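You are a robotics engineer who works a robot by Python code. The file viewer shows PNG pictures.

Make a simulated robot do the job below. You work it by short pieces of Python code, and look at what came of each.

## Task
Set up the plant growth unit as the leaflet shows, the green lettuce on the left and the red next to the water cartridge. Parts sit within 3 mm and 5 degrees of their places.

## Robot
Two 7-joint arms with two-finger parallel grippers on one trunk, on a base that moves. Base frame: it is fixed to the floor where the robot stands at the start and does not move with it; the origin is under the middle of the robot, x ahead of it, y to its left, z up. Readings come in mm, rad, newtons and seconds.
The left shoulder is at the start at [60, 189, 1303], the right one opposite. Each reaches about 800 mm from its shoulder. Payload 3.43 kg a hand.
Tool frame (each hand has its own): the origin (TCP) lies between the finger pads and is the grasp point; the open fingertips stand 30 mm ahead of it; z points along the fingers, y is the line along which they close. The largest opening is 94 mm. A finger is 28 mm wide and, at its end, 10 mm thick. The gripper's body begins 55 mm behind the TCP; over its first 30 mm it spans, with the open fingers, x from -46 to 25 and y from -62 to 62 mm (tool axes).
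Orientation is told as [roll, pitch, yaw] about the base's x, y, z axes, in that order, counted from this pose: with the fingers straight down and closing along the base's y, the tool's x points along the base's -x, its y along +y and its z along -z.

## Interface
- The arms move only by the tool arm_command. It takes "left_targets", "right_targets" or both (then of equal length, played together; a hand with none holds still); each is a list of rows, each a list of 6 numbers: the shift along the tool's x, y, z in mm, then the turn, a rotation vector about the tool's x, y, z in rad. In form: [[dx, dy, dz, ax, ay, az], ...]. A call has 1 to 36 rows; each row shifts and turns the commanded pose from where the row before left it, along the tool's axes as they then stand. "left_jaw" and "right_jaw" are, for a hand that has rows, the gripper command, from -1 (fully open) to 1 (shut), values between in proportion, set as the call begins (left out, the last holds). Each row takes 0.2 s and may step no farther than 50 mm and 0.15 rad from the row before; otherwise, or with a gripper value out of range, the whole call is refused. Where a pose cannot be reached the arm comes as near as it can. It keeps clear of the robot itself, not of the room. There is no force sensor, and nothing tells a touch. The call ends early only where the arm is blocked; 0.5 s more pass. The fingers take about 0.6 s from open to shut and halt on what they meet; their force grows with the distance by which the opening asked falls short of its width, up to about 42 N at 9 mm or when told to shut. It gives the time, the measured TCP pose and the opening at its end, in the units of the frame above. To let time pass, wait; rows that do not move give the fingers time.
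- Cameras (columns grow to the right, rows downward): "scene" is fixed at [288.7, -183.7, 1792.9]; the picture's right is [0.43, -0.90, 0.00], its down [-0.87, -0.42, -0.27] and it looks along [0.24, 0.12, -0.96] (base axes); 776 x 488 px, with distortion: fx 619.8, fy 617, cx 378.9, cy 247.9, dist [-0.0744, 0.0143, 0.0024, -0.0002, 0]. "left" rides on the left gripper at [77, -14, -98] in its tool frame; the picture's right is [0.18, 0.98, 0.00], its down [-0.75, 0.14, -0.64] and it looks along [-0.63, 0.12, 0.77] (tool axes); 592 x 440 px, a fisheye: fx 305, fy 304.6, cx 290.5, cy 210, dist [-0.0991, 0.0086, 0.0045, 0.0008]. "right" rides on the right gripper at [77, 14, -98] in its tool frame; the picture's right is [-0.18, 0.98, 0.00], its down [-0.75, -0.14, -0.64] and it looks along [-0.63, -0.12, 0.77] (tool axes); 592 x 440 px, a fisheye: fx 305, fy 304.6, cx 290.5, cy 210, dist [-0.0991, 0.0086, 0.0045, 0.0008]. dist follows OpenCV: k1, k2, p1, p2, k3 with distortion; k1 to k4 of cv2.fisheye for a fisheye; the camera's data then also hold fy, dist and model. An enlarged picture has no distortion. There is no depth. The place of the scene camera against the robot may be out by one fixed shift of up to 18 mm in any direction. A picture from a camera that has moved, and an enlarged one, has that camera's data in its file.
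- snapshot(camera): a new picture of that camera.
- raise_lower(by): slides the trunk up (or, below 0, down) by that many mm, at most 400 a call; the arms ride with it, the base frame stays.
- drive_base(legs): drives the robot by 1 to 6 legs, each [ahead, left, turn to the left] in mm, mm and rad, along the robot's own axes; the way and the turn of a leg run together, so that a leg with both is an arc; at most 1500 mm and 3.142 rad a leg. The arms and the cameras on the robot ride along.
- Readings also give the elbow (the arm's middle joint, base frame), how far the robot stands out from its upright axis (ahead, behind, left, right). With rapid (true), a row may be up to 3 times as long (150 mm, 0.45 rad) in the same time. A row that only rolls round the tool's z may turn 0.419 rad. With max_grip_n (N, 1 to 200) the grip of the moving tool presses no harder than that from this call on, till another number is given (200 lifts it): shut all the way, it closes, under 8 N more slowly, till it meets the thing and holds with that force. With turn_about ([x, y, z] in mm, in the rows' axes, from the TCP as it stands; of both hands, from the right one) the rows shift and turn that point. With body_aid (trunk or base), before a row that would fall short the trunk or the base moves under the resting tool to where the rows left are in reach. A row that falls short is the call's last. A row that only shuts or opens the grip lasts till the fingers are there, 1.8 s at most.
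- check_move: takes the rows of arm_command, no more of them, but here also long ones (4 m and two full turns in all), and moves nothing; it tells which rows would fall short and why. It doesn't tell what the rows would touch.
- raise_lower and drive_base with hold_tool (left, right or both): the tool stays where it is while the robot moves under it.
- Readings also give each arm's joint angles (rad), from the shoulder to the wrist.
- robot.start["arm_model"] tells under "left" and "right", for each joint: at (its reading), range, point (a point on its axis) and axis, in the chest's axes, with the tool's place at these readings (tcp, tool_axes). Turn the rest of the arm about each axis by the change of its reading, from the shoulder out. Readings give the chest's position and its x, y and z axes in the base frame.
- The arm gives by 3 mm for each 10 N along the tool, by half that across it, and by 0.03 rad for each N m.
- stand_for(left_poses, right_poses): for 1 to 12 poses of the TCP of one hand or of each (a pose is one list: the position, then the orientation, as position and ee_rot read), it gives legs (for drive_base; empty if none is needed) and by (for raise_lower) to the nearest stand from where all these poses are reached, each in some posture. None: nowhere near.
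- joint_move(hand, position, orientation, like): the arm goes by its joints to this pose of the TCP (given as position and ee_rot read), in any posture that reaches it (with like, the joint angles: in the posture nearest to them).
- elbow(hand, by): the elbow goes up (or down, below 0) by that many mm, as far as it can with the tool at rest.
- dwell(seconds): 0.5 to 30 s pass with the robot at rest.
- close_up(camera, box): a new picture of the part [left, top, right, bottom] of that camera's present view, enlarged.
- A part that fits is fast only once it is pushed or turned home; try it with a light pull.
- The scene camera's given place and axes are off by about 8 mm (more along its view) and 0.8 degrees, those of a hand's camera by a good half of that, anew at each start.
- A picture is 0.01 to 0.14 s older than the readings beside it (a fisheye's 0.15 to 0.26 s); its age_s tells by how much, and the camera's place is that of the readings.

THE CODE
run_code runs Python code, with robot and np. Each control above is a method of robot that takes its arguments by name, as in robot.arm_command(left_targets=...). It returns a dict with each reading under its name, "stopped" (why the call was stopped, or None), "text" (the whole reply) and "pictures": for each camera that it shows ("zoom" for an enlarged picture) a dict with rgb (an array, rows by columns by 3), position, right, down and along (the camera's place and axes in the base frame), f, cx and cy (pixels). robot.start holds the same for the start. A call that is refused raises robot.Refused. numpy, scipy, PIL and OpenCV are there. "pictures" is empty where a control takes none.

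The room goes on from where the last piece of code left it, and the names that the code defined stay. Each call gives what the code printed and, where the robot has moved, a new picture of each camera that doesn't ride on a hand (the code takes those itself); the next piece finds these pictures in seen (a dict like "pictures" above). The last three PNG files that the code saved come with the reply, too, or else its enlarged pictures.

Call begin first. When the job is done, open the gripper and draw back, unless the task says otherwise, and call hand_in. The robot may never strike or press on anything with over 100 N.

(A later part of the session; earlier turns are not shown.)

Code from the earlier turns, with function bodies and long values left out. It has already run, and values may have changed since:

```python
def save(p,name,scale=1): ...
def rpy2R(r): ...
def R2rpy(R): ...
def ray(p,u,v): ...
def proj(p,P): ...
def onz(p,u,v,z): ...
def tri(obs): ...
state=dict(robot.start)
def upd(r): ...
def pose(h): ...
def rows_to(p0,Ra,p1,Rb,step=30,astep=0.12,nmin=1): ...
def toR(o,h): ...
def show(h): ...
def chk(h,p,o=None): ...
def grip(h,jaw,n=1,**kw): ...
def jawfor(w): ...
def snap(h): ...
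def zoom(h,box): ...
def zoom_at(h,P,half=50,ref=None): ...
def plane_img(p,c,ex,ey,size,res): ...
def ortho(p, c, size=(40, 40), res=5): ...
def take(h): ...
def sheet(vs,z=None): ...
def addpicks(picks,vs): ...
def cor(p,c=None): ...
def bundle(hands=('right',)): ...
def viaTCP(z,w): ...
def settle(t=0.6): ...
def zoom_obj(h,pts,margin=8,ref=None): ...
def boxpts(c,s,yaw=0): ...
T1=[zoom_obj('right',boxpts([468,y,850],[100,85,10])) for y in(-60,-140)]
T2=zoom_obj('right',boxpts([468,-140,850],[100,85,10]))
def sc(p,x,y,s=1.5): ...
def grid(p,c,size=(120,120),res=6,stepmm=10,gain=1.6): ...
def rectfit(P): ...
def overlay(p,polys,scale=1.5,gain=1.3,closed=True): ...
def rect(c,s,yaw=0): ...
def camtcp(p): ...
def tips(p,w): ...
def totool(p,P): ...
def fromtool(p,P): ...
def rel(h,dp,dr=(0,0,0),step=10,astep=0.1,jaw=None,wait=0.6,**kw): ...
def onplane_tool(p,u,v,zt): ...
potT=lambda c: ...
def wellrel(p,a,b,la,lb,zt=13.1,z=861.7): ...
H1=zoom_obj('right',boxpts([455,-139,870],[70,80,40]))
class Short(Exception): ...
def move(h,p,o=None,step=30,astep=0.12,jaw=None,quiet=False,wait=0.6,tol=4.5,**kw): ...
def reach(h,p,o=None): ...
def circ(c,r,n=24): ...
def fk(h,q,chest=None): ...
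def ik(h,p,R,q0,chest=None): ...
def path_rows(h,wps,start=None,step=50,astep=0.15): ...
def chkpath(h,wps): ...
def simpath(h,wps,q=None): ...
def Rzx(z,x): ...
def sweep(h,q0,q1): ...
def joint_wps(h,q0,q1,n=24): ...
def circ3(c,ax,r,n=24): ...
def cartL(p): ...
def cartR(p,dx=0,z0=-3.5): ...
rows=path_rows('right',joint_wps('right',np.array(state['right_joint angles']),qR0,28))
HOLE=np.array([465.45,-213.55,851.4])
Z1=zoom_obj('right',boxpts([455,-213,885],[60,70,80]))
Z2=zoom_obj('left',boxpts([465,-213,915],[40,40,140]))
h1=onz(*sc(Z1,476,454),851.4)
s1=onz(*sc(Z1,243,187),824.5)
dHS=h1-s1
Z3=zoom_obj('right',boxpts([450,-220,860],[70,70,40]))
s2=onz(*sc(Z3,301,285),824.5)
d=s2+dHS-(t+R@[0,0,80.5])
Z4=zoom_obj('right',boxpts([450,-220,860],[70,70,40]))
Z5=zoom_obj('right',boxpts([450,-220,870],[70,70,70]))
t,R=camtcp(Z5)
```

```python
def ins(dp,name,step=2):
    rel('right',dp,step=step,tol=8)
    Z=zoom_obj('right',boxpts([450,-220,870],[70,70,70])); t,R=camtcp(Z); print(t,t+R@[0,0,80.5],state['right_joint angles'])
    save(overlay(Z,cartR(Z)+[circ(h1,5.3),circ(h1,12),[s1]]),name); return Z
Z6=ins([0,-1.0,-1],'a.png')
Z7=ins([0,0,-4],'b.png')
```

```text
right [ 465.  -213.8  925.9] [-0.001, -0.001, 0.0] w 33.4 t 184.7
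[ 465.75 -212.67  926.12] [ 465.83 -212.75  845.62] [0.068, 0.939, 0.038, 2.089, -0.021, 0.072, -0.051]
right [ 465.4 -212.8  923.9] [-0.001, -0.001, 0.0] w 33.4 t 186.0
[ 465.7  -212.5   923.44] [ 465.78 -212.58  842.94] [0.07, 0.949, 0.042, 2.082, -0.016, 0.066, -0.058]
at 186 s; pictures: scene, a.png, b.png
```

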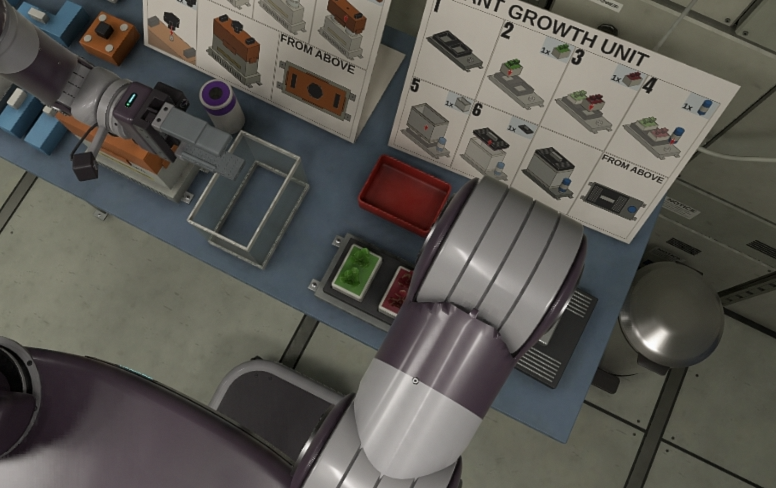

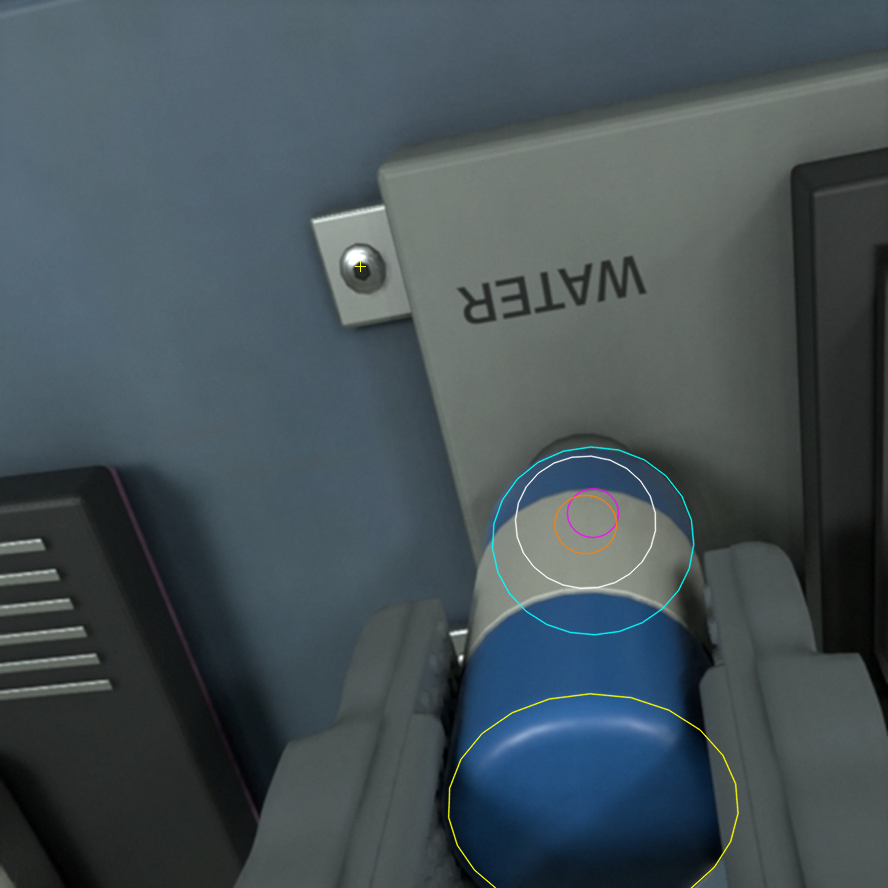

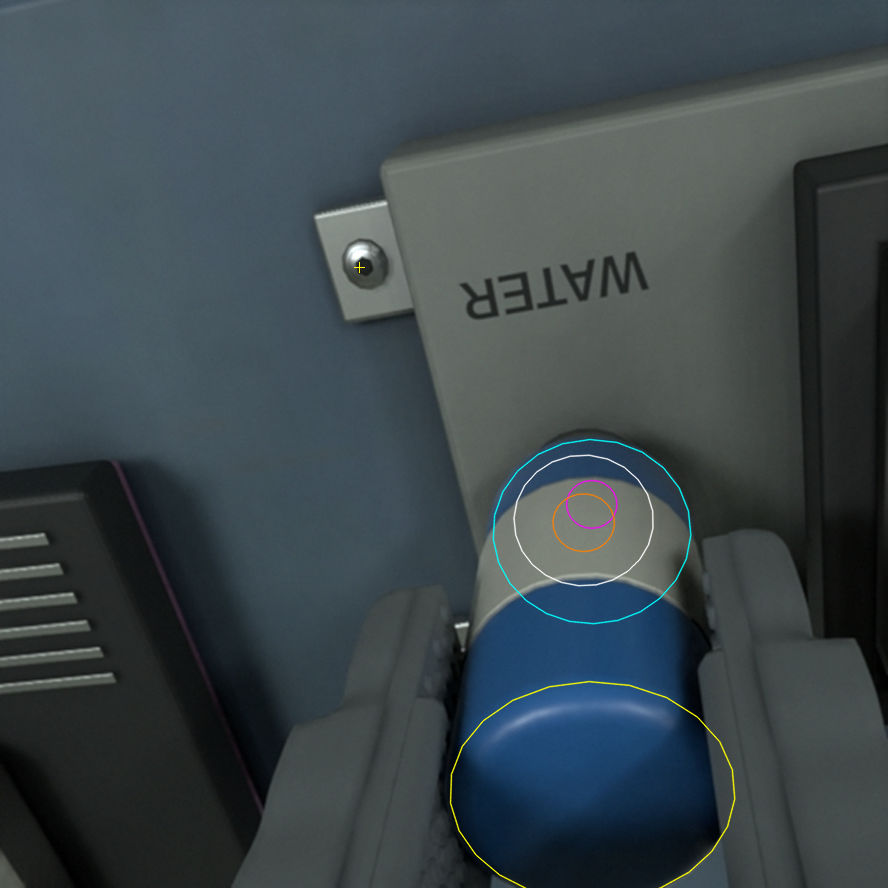

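```python
Z8=ins([0,0,-3],'a.png')
Z9=ins([0,0,-3],'b.png')
```

```text
right [ 464.8 -213.5  920.4] [-0.001, -0.001, 0.0] w 33.4 t 187.5
[ 466.52 -213.35  919.64] [ 466.6  -213.43  839.14] [0.072, 0.956, 0.044, 2.075, -0.016, 0.063, -0.059]
right [ 465.3 -213.6  921.2] [0.0, -0.001, 0.002] w 33.4 t 188.6
[ 464.94 -212.66  920.96] [ 465.02 -212.66  840.46] [0.073, 0.958, 0.044, 2.075, 0.002, 0.063, -0.079]
at 189 s; pictures: scene, a.png, b.png
```

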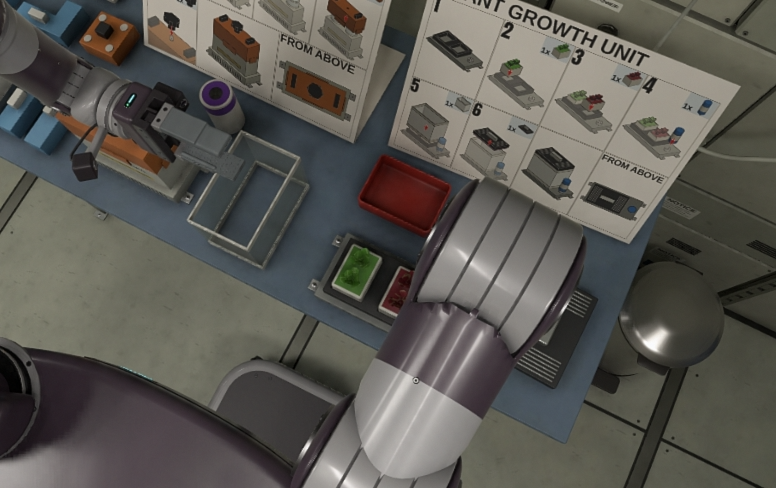

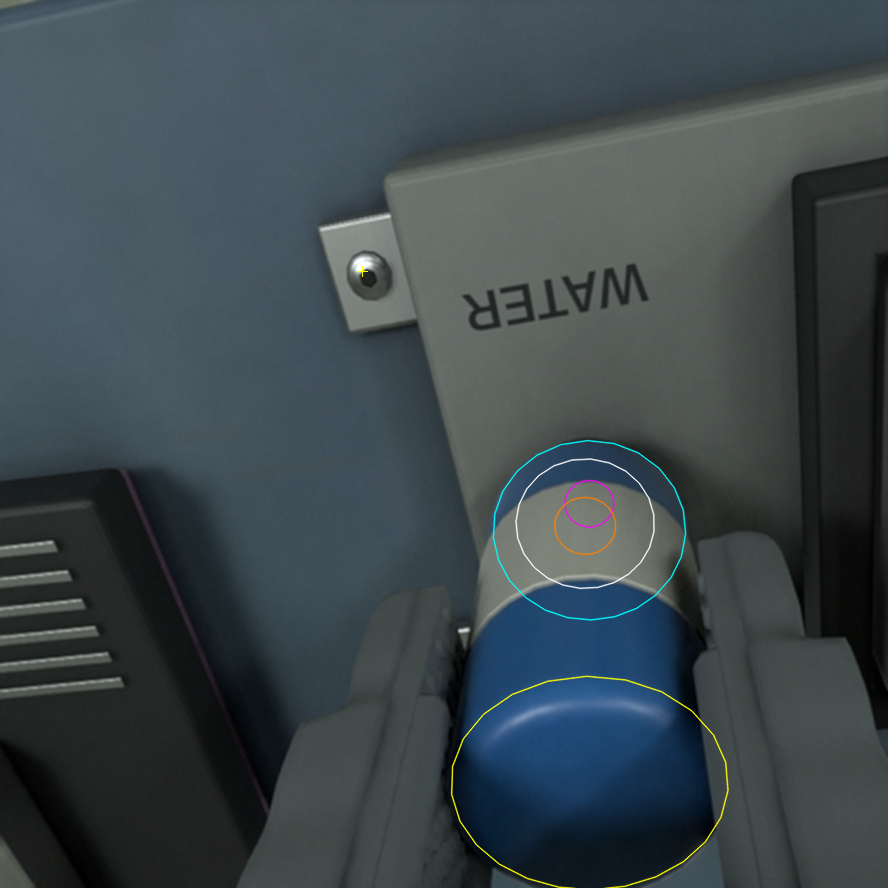

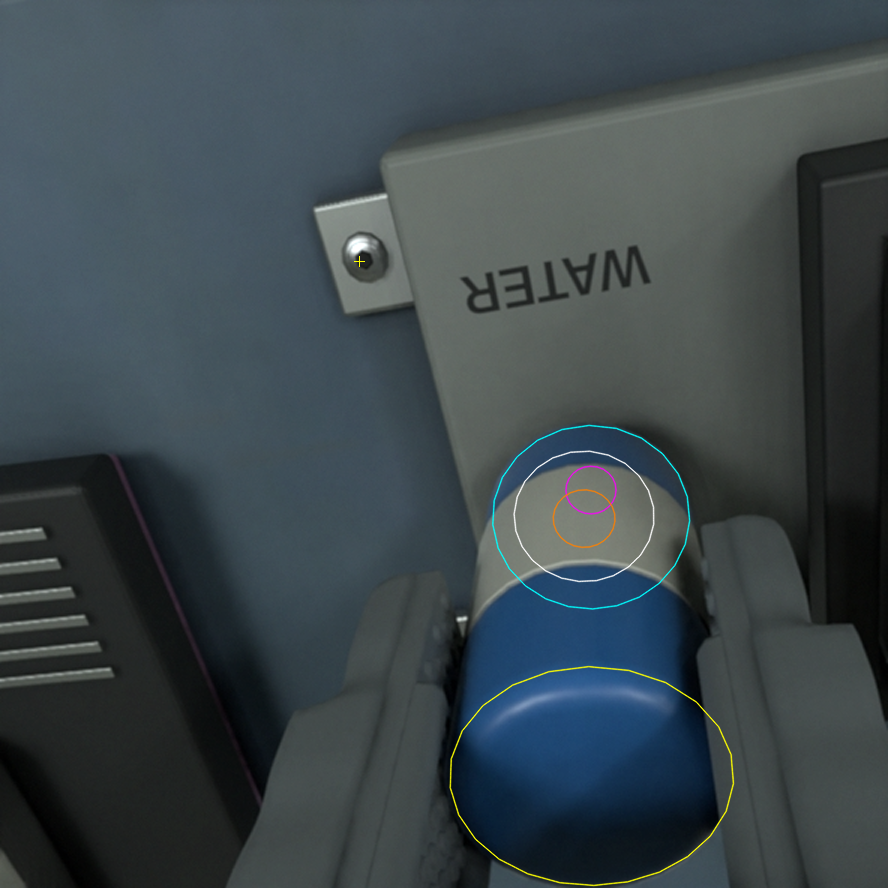

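```python
def relraw(h,dp,n=2):
    p,R=pose(h); row=[float(x) for x in R.T@np.array(dp,float)/n]+[0,0,0]
    r=upd(robot.arm_command(**{h+'_targets':[row]*n})); settle(); q=snap(h)
    print(dp,'->',state[h+'_position'],camtcp(cor(q))[0],state[h+'_joint angles'],state[h+'_gripper_width']); return r
relraw('right',[0,0,-3]);
relraw('right',[0,0,4]); relraw('right',[0,0,4]); relraw('right',[0,0,2]); relraw('right',[0,0,2])
Z=zoom_obj('right',boxpts([450,-220,870],[70,70,70])); save(overlay(Z,cartR(Z)+[circ(h1,5.3),circ(h1,12),[s1]]),'a.png')
```

```text
[0, 0, -3] -> [465.4, -213.6, 921.2] [ 464.93 -212.34  920.89] [0.072, 0.96, 0.044, 2.07, -0.003, 0.068, -0.072] 33.4
[0, 0, 4] -> [465.4, -213.6, 921.2] [ 464.93 -212.25  920.88] [0.072, 0.958, 0.045, 2.073, -0.007, 0.065, -0.068] 33.4
[0, 0, 4] -> [465.4, -213.6, 921.2] [ 464.93 -212.35  920.98] [0.072, 0.955, 0.047, 2.077, -0.007, 0.061, -0.068] 33.4
[0, 0, 2] -> [464.8, -212.7, 923.9] [ 466.33 -212.64  923.64] [0.07, 0.946, 0.044, 2.079, -0.023, 0.073, -0.051] 33.4
[0, 0, 2] -> [465.5, -213.4, 925.4] [ 466.1  -212.1   926.09] [0.072, 0.937, 0.044, 2.084, -0.016, 0.073, -0.058] 33.4
at 195 s; pictures: scene, a.png
```

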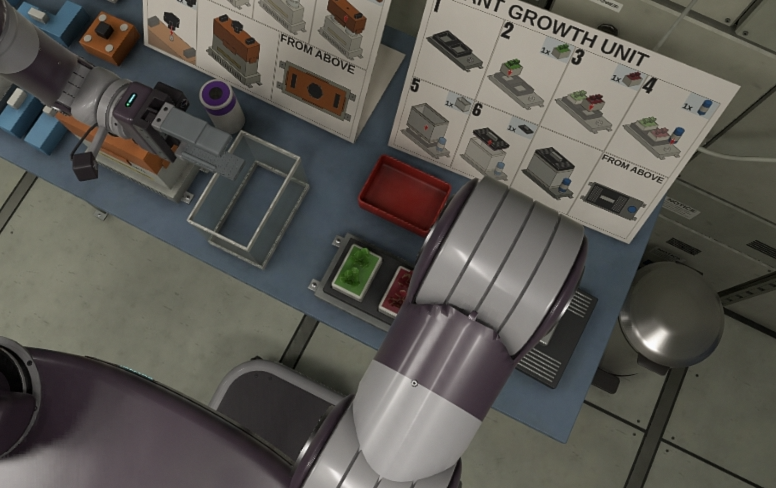

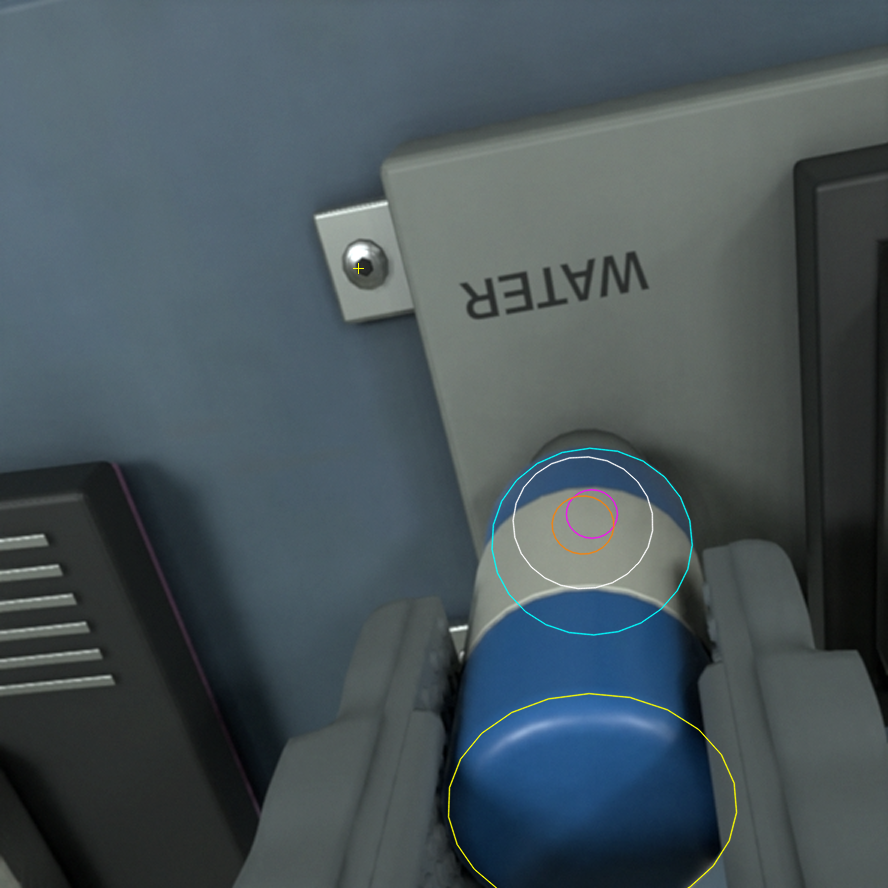

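```python
relraw('right',[0,0,-7],n=3); relraw('right',[0,0,2],n=1)
grip('right',jawfor(52),n=5); settle()
Z=zoom_obj('right',boxpts([450,-220,870],[70,70,70])); save(overlay(Z,cartR(Z)+[circ(h1,5.3),circ(h1,12),[s1]]),'a.png')
rel('right',[0,0,50],step=10)
rel('right',[0,0,50],step=25,jaw=-1)
Z=zoom_obj('right',boxpts([465,-213,885],[50,50,90])); 
cart=[circ([465.4,-213.6,z],16.7) for z in (852.5,923)]
save(overlay(Z,cart),'b.png')
```

```text
[0, 0, -7] -> [465.0, -213.1, 920.1] [ 465.1  -212.9   920.84] [0.072, 0.956, 0.049, 2.07, -0.01, 0.068, -0.063] 33.4
[0, 0, 2] -> [465.0, -213.2, 920.1] [ 465.13 -212.85  920.82] [0.073, 0.955, 0.049, 2.072, -0.005, 0.066, -0.07] 33.4
right [ 466.8 -214.3  920.7] [0.0, -0.003, 0.0] w 52.5 t 198.7
right [ 466.1 -214.   971.9] [0.0, -0.003, 0.0] w 52.5 t 201.5
right [ 467.3 -212.5 1021.3] [0.0, -0.001, 0.0] w 94.0 t 203.0
at 203 s; pictures: scene, a.png, b.png
```

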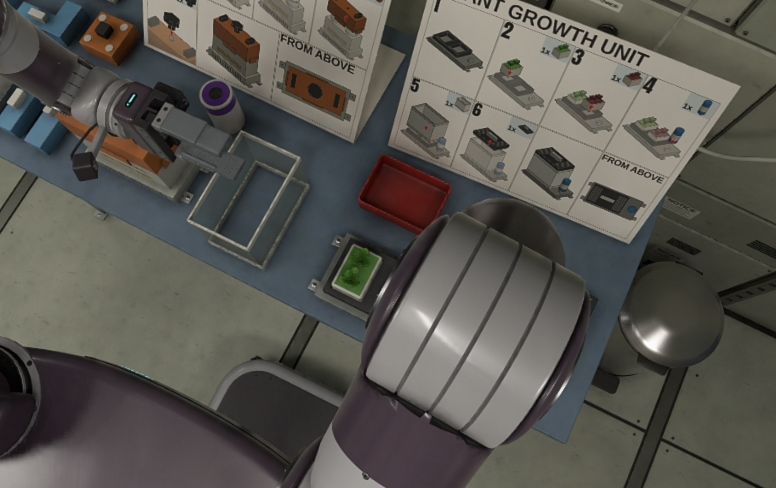

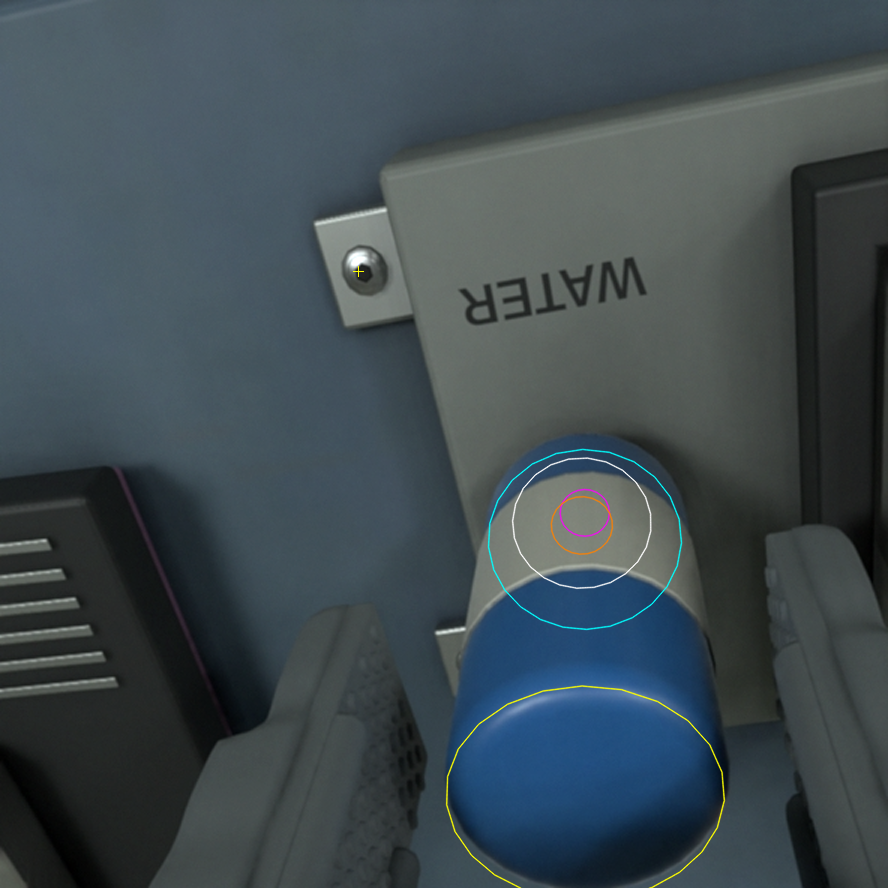

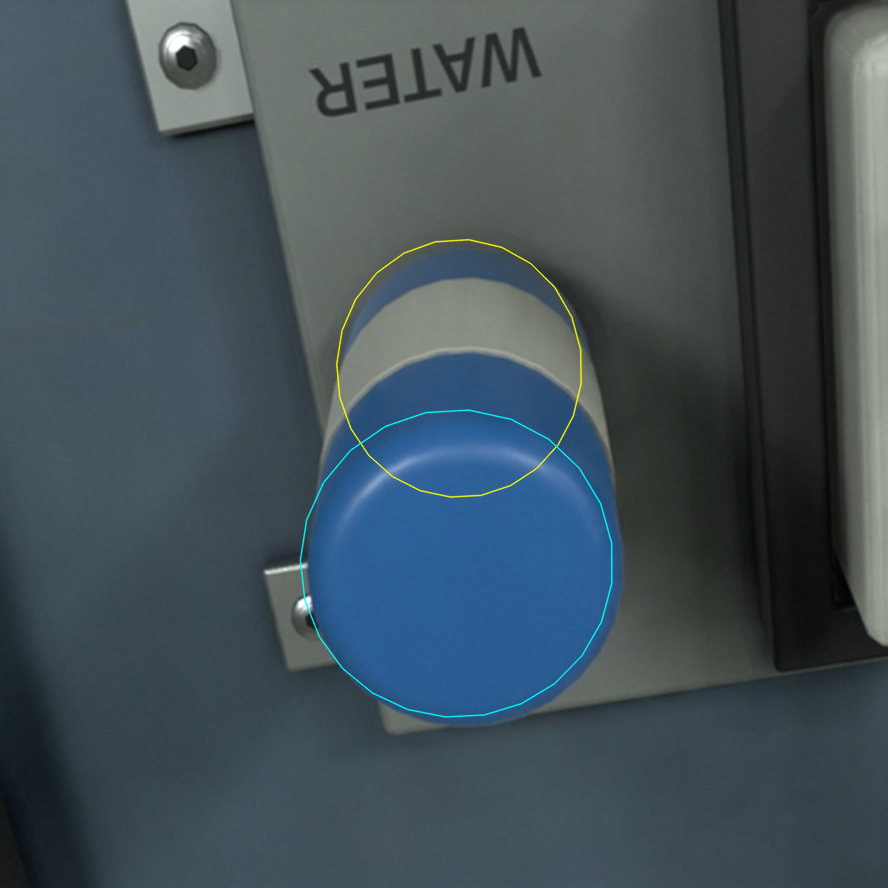

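```python
move('right',[520,-360,1010],[0,0,0])
D1=zoom_obj('right',boxpts([525,-360,840],[170,115,40]))
move('right',[500,-400,1000],[0.25,0,1.3])
D2=zoom_obj('right',boxpts([525,-360,840],[170,115,40]))
save(np.clip(D1['rgb']*1.8,0,255).astype(np.uint8),'a.png',1.5); save(np.clip(D2['rgb']*1.8,0,255).astype(np.uint8),'b.png',1.5)
for p,o in [([440,-320,915],Rzx([0.1,0.7,-0.7],[0,-1,-1])),([400,-300,900],Rzx([0.45,0.6,-0.65],[-0.6,-0.8,-1]))]:
    chk('right',p,o); R=o; print(np.array(p)+R@[77,14,-98])
```

```text
right [ 517.8 -362.5 1008.7] [0.001, 0.001, 0.0] w 94.0 t 205.4
right [ 500.6 -398.6 1001.2] [0.245, -0.002, 1.298] w 94.0 t 208.7
every row is in reach
[ 416.22 -442.4   928.5 ]
every row is in reach
[ 314.11 -391.19  906.  ]
at 209 s; pictures: scene, a.png, b.png
```

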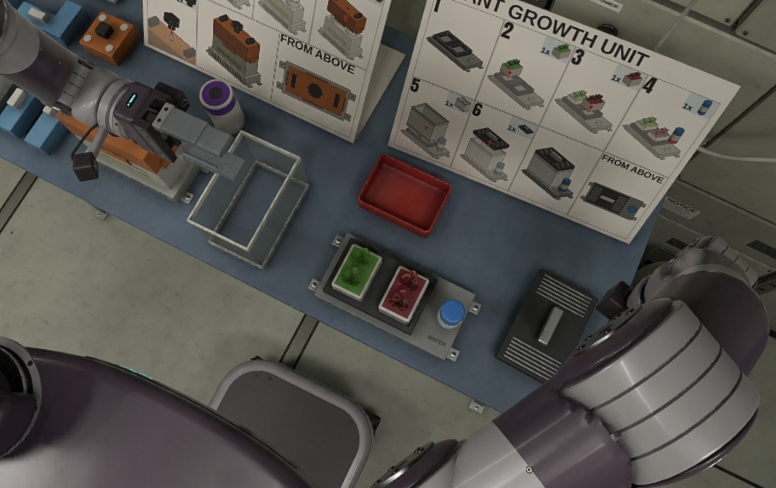

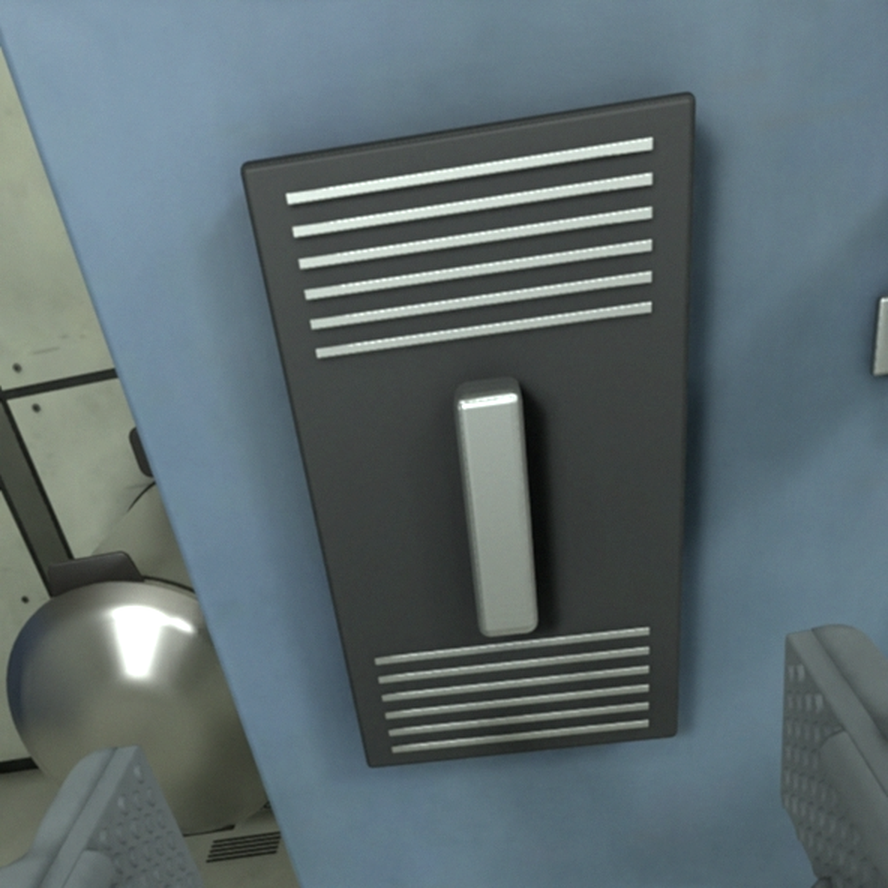

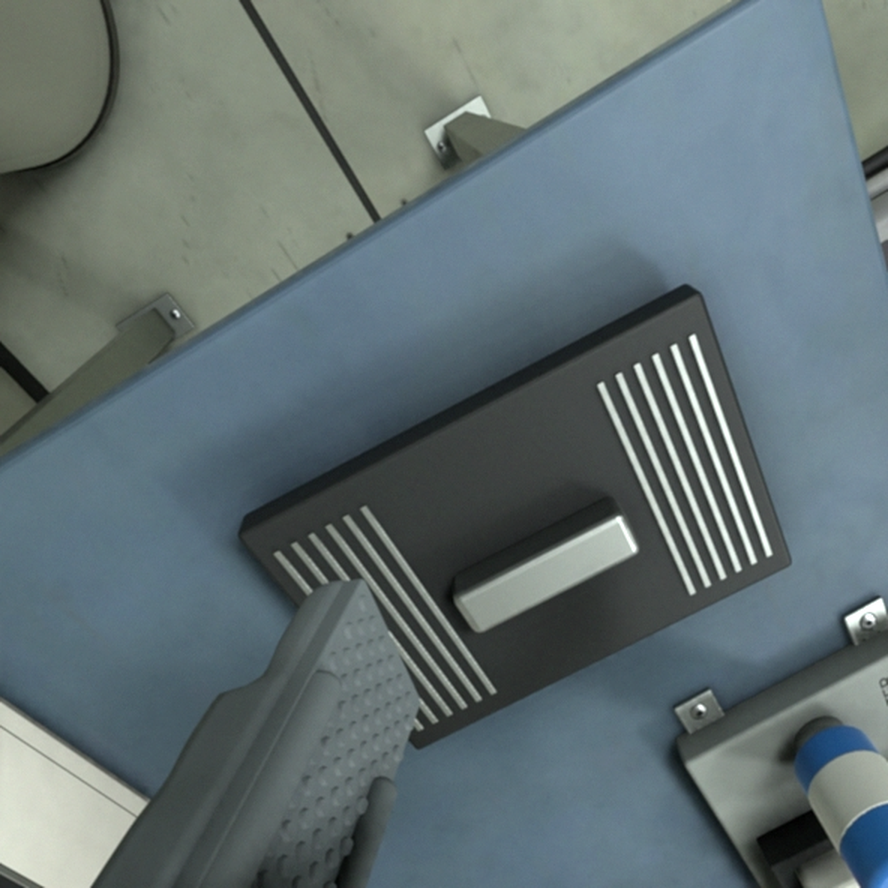

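```python
for n,a,b in [('nr',(243,168),(702,293)),('nl',(694,97),(792,564)),('fl',(678,735),(421,750)),('fr',(368,767),(239,537)),('fin nr',(288,199),(693,336)),('fin nl',(652,143),(769,556)),('h nr',(460,402),(621,515)),('h nl',(518,395),(638,548)),('h fl',(536,629),(478,631))]:
    print(n,tri([sc(D1,*a),sc(D2,*b)]))
Rs=Rzx([0.45,0.6,-0.65],[-0.6,-0.8,-1])
move('right',[400,-310,975],Rs)
move('right',[395,-305,905],Rs,step=15)
V1=zoom_obj('right',boxpts([465,-213,850],[40,40,35])); V2=zoom_obj('right',boxpts([465,-150,870],[100,180,100]))
save(np.clip(V1['rgb']*1.5,0,255).astype(np.uint8),'a.png',1.5); save(np.clip(V2['rgb']*1.5,0,255).astype(np.uint8),'b.png',1.5)
```

```text
nr (array([ 440.24, -398.42,  840.12]), array([0.55, 0.55]))
nl (array([ 446.95, -299.21,  839.18]), array([0.51, 0.51]))
fl (array([ 602.04, -309.23,  840.04]), array([0.93, 0.93]))
fr (array([ 595.17, -408.98,  841.58]), array([0.29, 0.29]))
fin nr (array([ 447.59, -389.85,  841.97]), array([0.34, 0.34]))
fin nl (array([ 453.28, -308.69,  841.18]), array([0.12, 0.12]))
h nr (array([ 492.16, -358.91,  856.42]), array([0.49, 0.49]))
h nl (array([ 493.07, -345.22,  855.36]), array([0.92, 0.92]))
h fl (array([ 551.64, -348.86,  856.09]), array([0.78, 0.78]))
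right [ 400.1 -310.1  975. ] [0.001, -0.853, 0.924] w 94.0 t 212.1
right [ 395.9 -305.7  904.9] [0.002, -0.854, 0.925] w 94.0 t 214.0
at 214 s; pictures: scene, a.png, b.png
```

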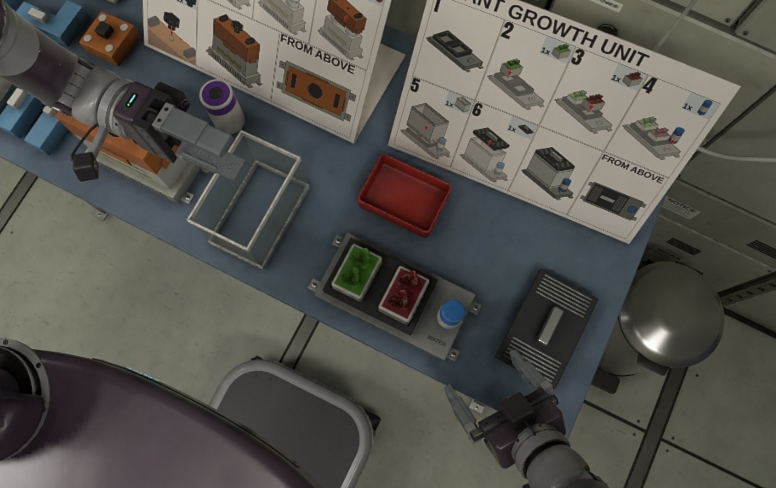

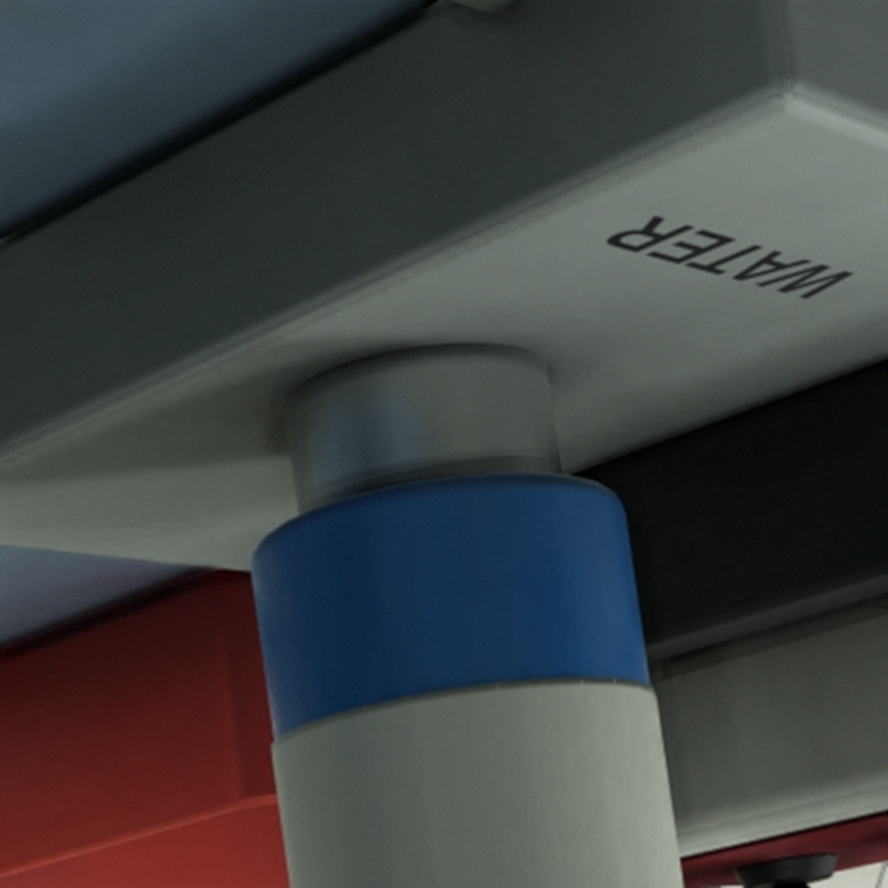

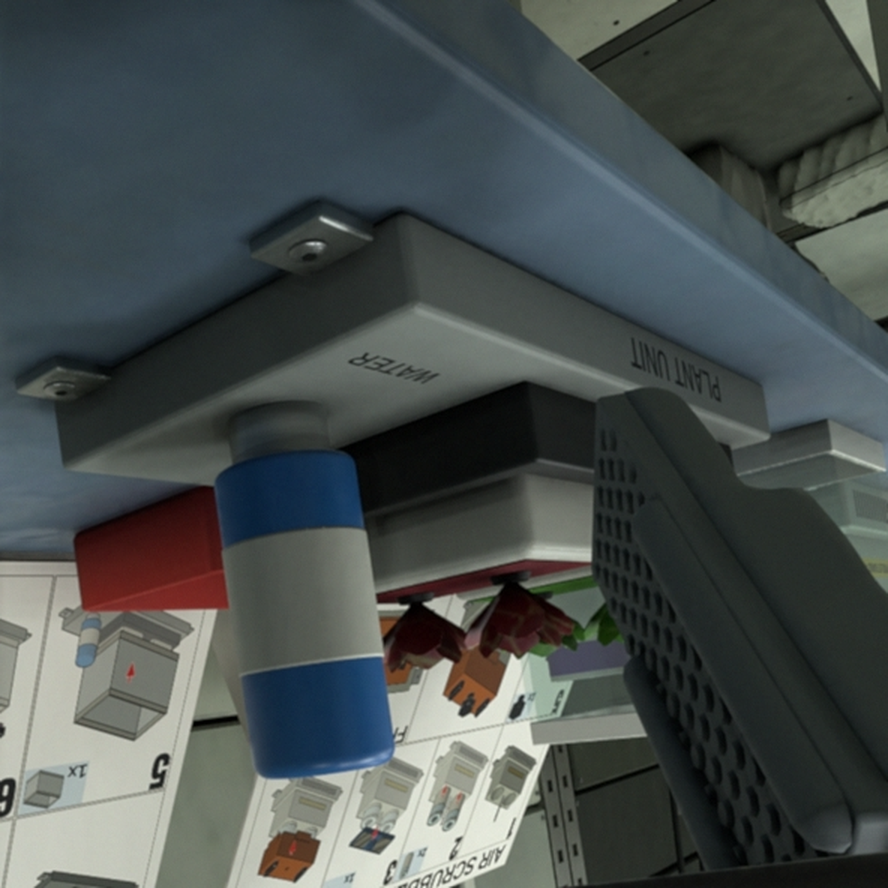

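```python
print('tray nr top',tri([sc(V2,531,461),(T1[1],730-592,192)]))
print('tray nr bottom', tri([sc(V2,527,382),sc(H1,229,270)]),'top',tri([sc(V2,531,461),sc(H1,201,305)]))
print('base nr top',tri([sc(V2,415,304),sc(Z3,322,173)]))
save(overlay(V2,[circ([465.4,-213.4,z],16.7) for z in (851.4,924)]+[circ([465.4,-213.4,839],12)]),'a.png')
move('right',[400,-320,1000],Rs,step=20)
qL0,e=ik('left',np.array([490,140,1090.]),rpy2R([0,0,0]),np.array([-0.1,0.4,0.4,1.8,0,0.5,0.1])); print(qL0,e)
sweep('left',np.array(state['left_joint angles']),qL0)
rows=path_rows('left',joint_wps('left',np.array(state['left_joint angles']),qL0,26))
t=robot.check_move(left_targets=rows)['text']; print(t)
```

```text
tray nr top (array([ 421.69, -173.86,  858.83]), array([0.74, 0.74]))
tray nr bottom (array([ 420.36, -173.67,  840.19]), array([0.26, 0.26])) top (array([ 421.27, -174.27,  858.75]), array([0.96, 0.96]))
base nr top (array([ 409.95, -234.84,  838.03]), array([0.04, 0.04]))
right [ 398.3 -319.1  999.3] [-0.004, -0.859, 0.935] w 94.0 t 216.1
[-0.13  0.31  0.35  1.84 -0.    0.65  0.13] 0.00022392572153327904
[ 479.68  123.11 1106.29] [-0.   -1.    0.01] cam [ 402.89  221.27 1105.8 ] wrist [ 480.07  328.1  1104.92]
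[ 559.    114.38 1076.07] [ 0.31 -0.9  -0.3 ] cam [ 458.13  187.51 1079.18] wrist [ 495.73  299.21 1138.2 ]
[ 620.02  136.5  1063.03] [ 0.56 -0.64 -0.53] cam [ 504.8   183.5  1070.07] wrist [ 505.88  267.98 1171.25]
[ 643.38  170.41 1062.03] [ 0.65 -0.32 -0.69] cam [ 521.95  192.11 1079.8 ] wrist [ 510.29  235.45 1203.74]
[ 623.26  192.79 1065.48] [ 0.56 -0.05 -0.83] cam [ 504.72  192.97 1103.98] wrist [ 508.98  202.64 1235.38]
[ 567.13  184.76 1072.  ] [ 0.32  0.07 -0.95] cam [ 463.18  174.54 1140.  ] wrist [ 502.1   170.54 1265.89]
[ 490.  140. 1090.] [ 0. -0. -1.] cam [ 413.  140. 1188.] wrist [ 490.01  140.04 1295.  ]
every row is in reach
at 216 s; pictures: scene, a.png
```

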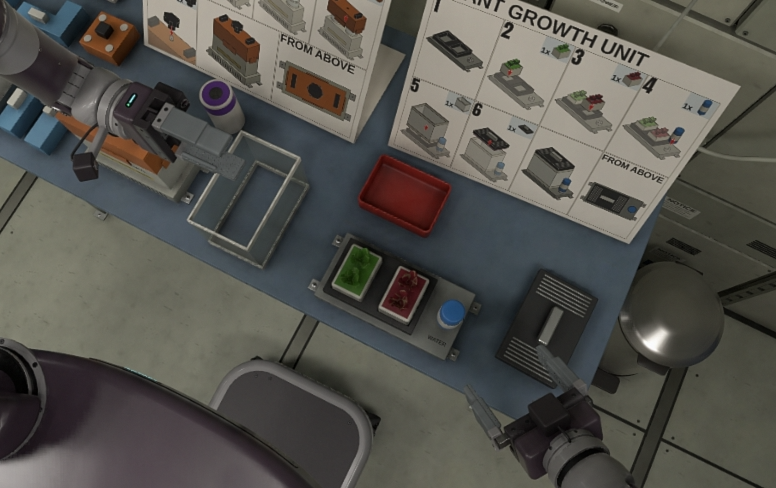

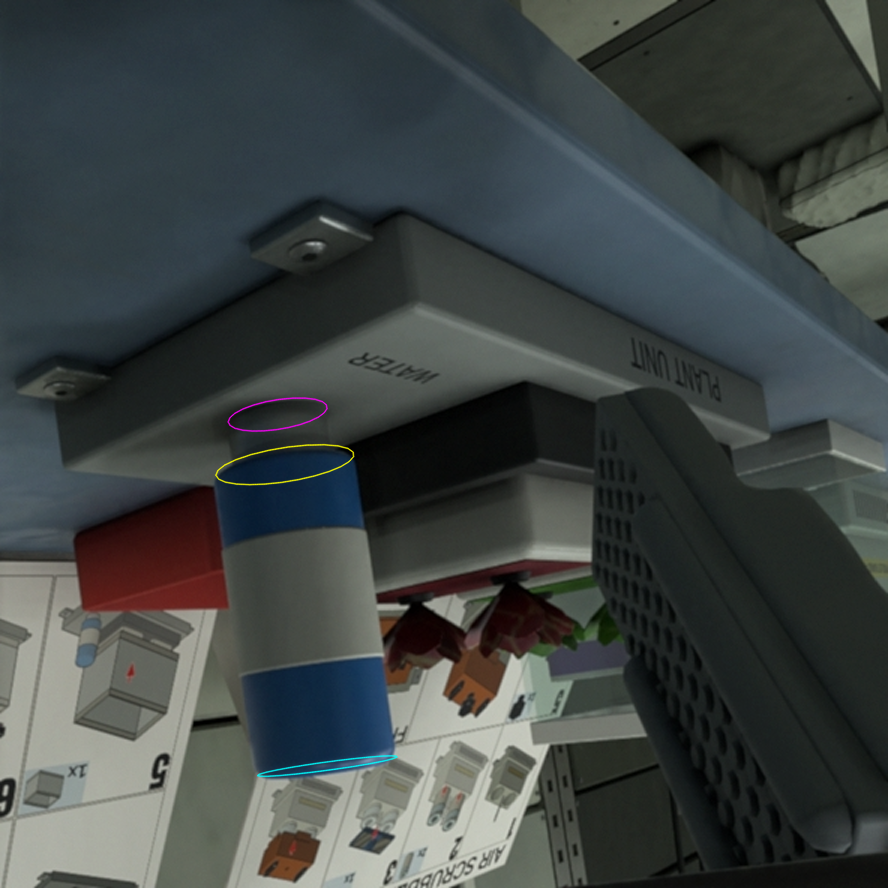

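```python
r=upd(robot.arm_command(left_targets=rows)); settle(); show('left'); print(state['left_joint angles'])
move('left',[540,125,1040],[0,0,0])
CA=[zoom_obj('left',boxpts([x,y,945],[26,26,6]),margin=4) for x,y in((418,78),(418,174),(568,173),(568,76))]
save(np.vstack([np.hstack([grid(CA[3],[568,76,945.5],(30,30),14,5,1.2),grid(CA[2],[568,173,945.5],(30,30),14,5,1.2)][::-1]),np.hstack([grid(CA[0],[418,78,945.5],(30,30),14,5,1.2),grid(CA[1],[418,174,945.5],(30,30),14,5,1.2)][::-1])]),'a.png')
save(snap('left'),'b.png',1.5)
print(np.array([onz(T1[1],730-592,192,859.3),onz(T1[0],413,119,859.3),onz(T1[1],843-592,552,859.3),onz(T2,743-592,394,859.3)]))
```

```text
left [ 489.8  140.3 1089.5] [0.005, -0.003, -0.003] w 59.3 t 223.0
[-0.131, 0.34, 0.25, 1.906, -0.007, 0.644, 0.133]
left [ 539.3  124.5 1040. ] [-0.002, -0.001, 0.006] w 59.3 t 224.6
[[ 421.03 -173.36  859.3 ]
 [ 424.08  -26.29  859.3 ]
 [ 512.36 -175.64  859.3 ]
 [ 511.18 -174.62  859.3 ]]
at 225 s; pictures: scene, a.png, b.png
```

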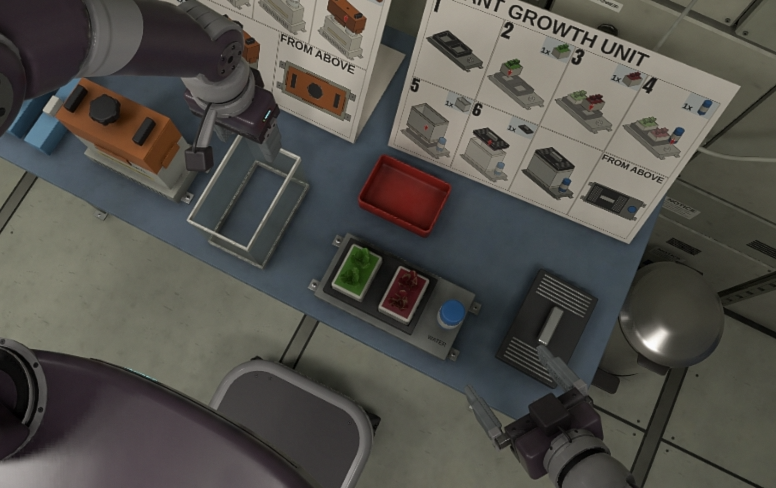

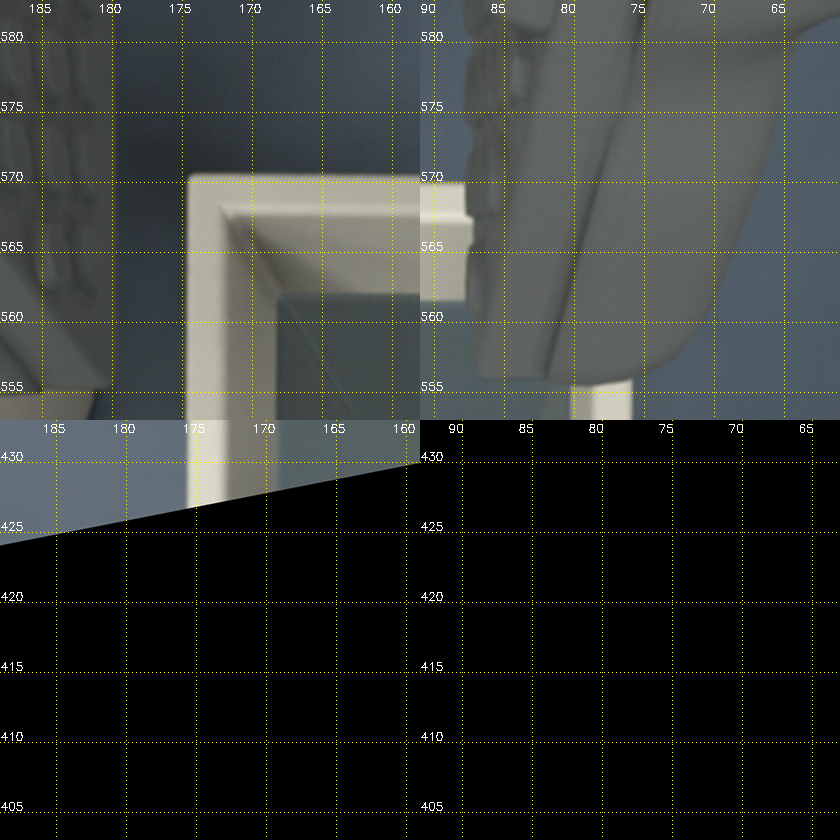

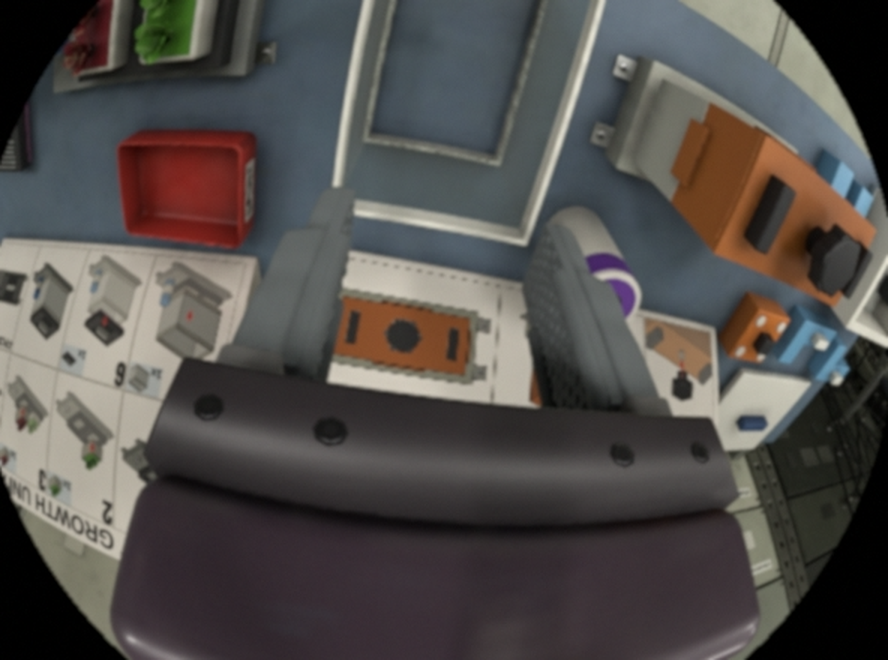

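```python
move('left',[480,135,1040],[0,0,0],jaw=-1)
CB=[zoom_obj('left',boxpts([x,y,945],[26,26,6]),margin=4) for x,y in((418,78),(418,174),(568,173),(568,76))]
def four(CA,z): return np.vstack([np.hstack([grid(CA[2],[568,173,z],(30,30),14,5,1.2),grid(CA[3],[568,76,z],(30,30),14,5,1.2)]),np.hstack([grid(CA[1],[418,174,z],(30,30),14,5,1.2),grid(CA[0],[418,78,z],(30,30),14,5,1.2)])])
save(four(CB,945.5),'a.png')
```

```text
left [ 476.3  135.7 1039.9] [0.0, -0.003, -0.005] w 93.8 t 226.9
at 227 s; pictures: scene, a.png
```

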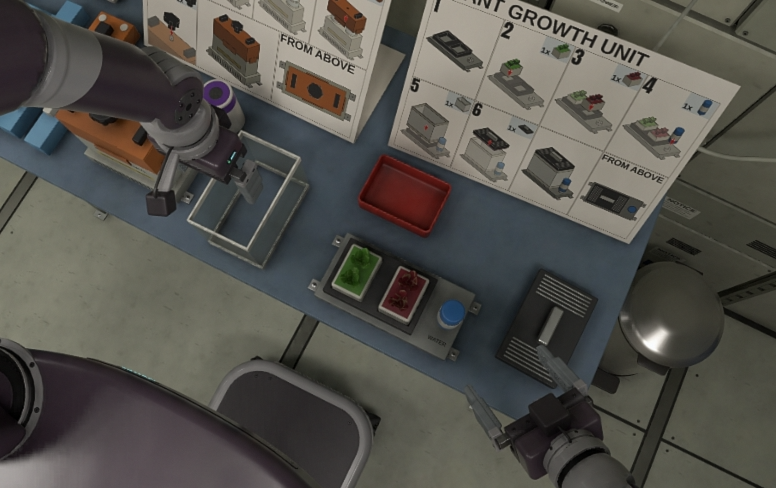

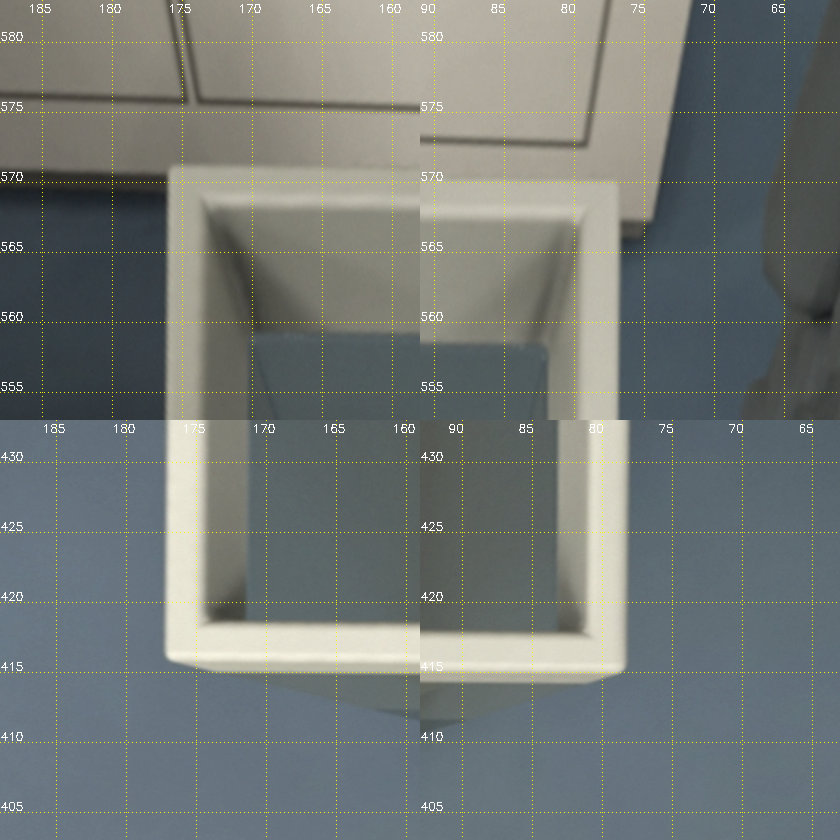

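```python
YC=np.radians(-0.5)
move('left',[492.6,77.8,1020],[0,0,YC],jaw=jawfor(22))
move('left',[492.6,77.8,984],[0,0,YC],step=12)
W1=zoom_obj('left',boxpts([495,80,945],[110,70,20])); print(camtcp(W1)[0],state['left_gripper_width'])
CH=np.array([493.05,126.0,945.5])
save(overlay(W1,[rect(CH,(155.2,99.2),YC),rect(CH,(149.5,93.5),YC)]+tips(W1,22),gain=1.1),'a.png'); save(W1,'b.png',1.5)
```

```text
left [ 495.    78.9 1020.5] [-0.002, 0.004, -0.004] w 45.7 t 228.6
left [493.1  76.5 983.4] [0.004, 0.008, -0.013] w 21.5 t 230.6
[493.02  76.42 983.28] 21.5
at 231 s; pictures: scene, a.png, b.png
```

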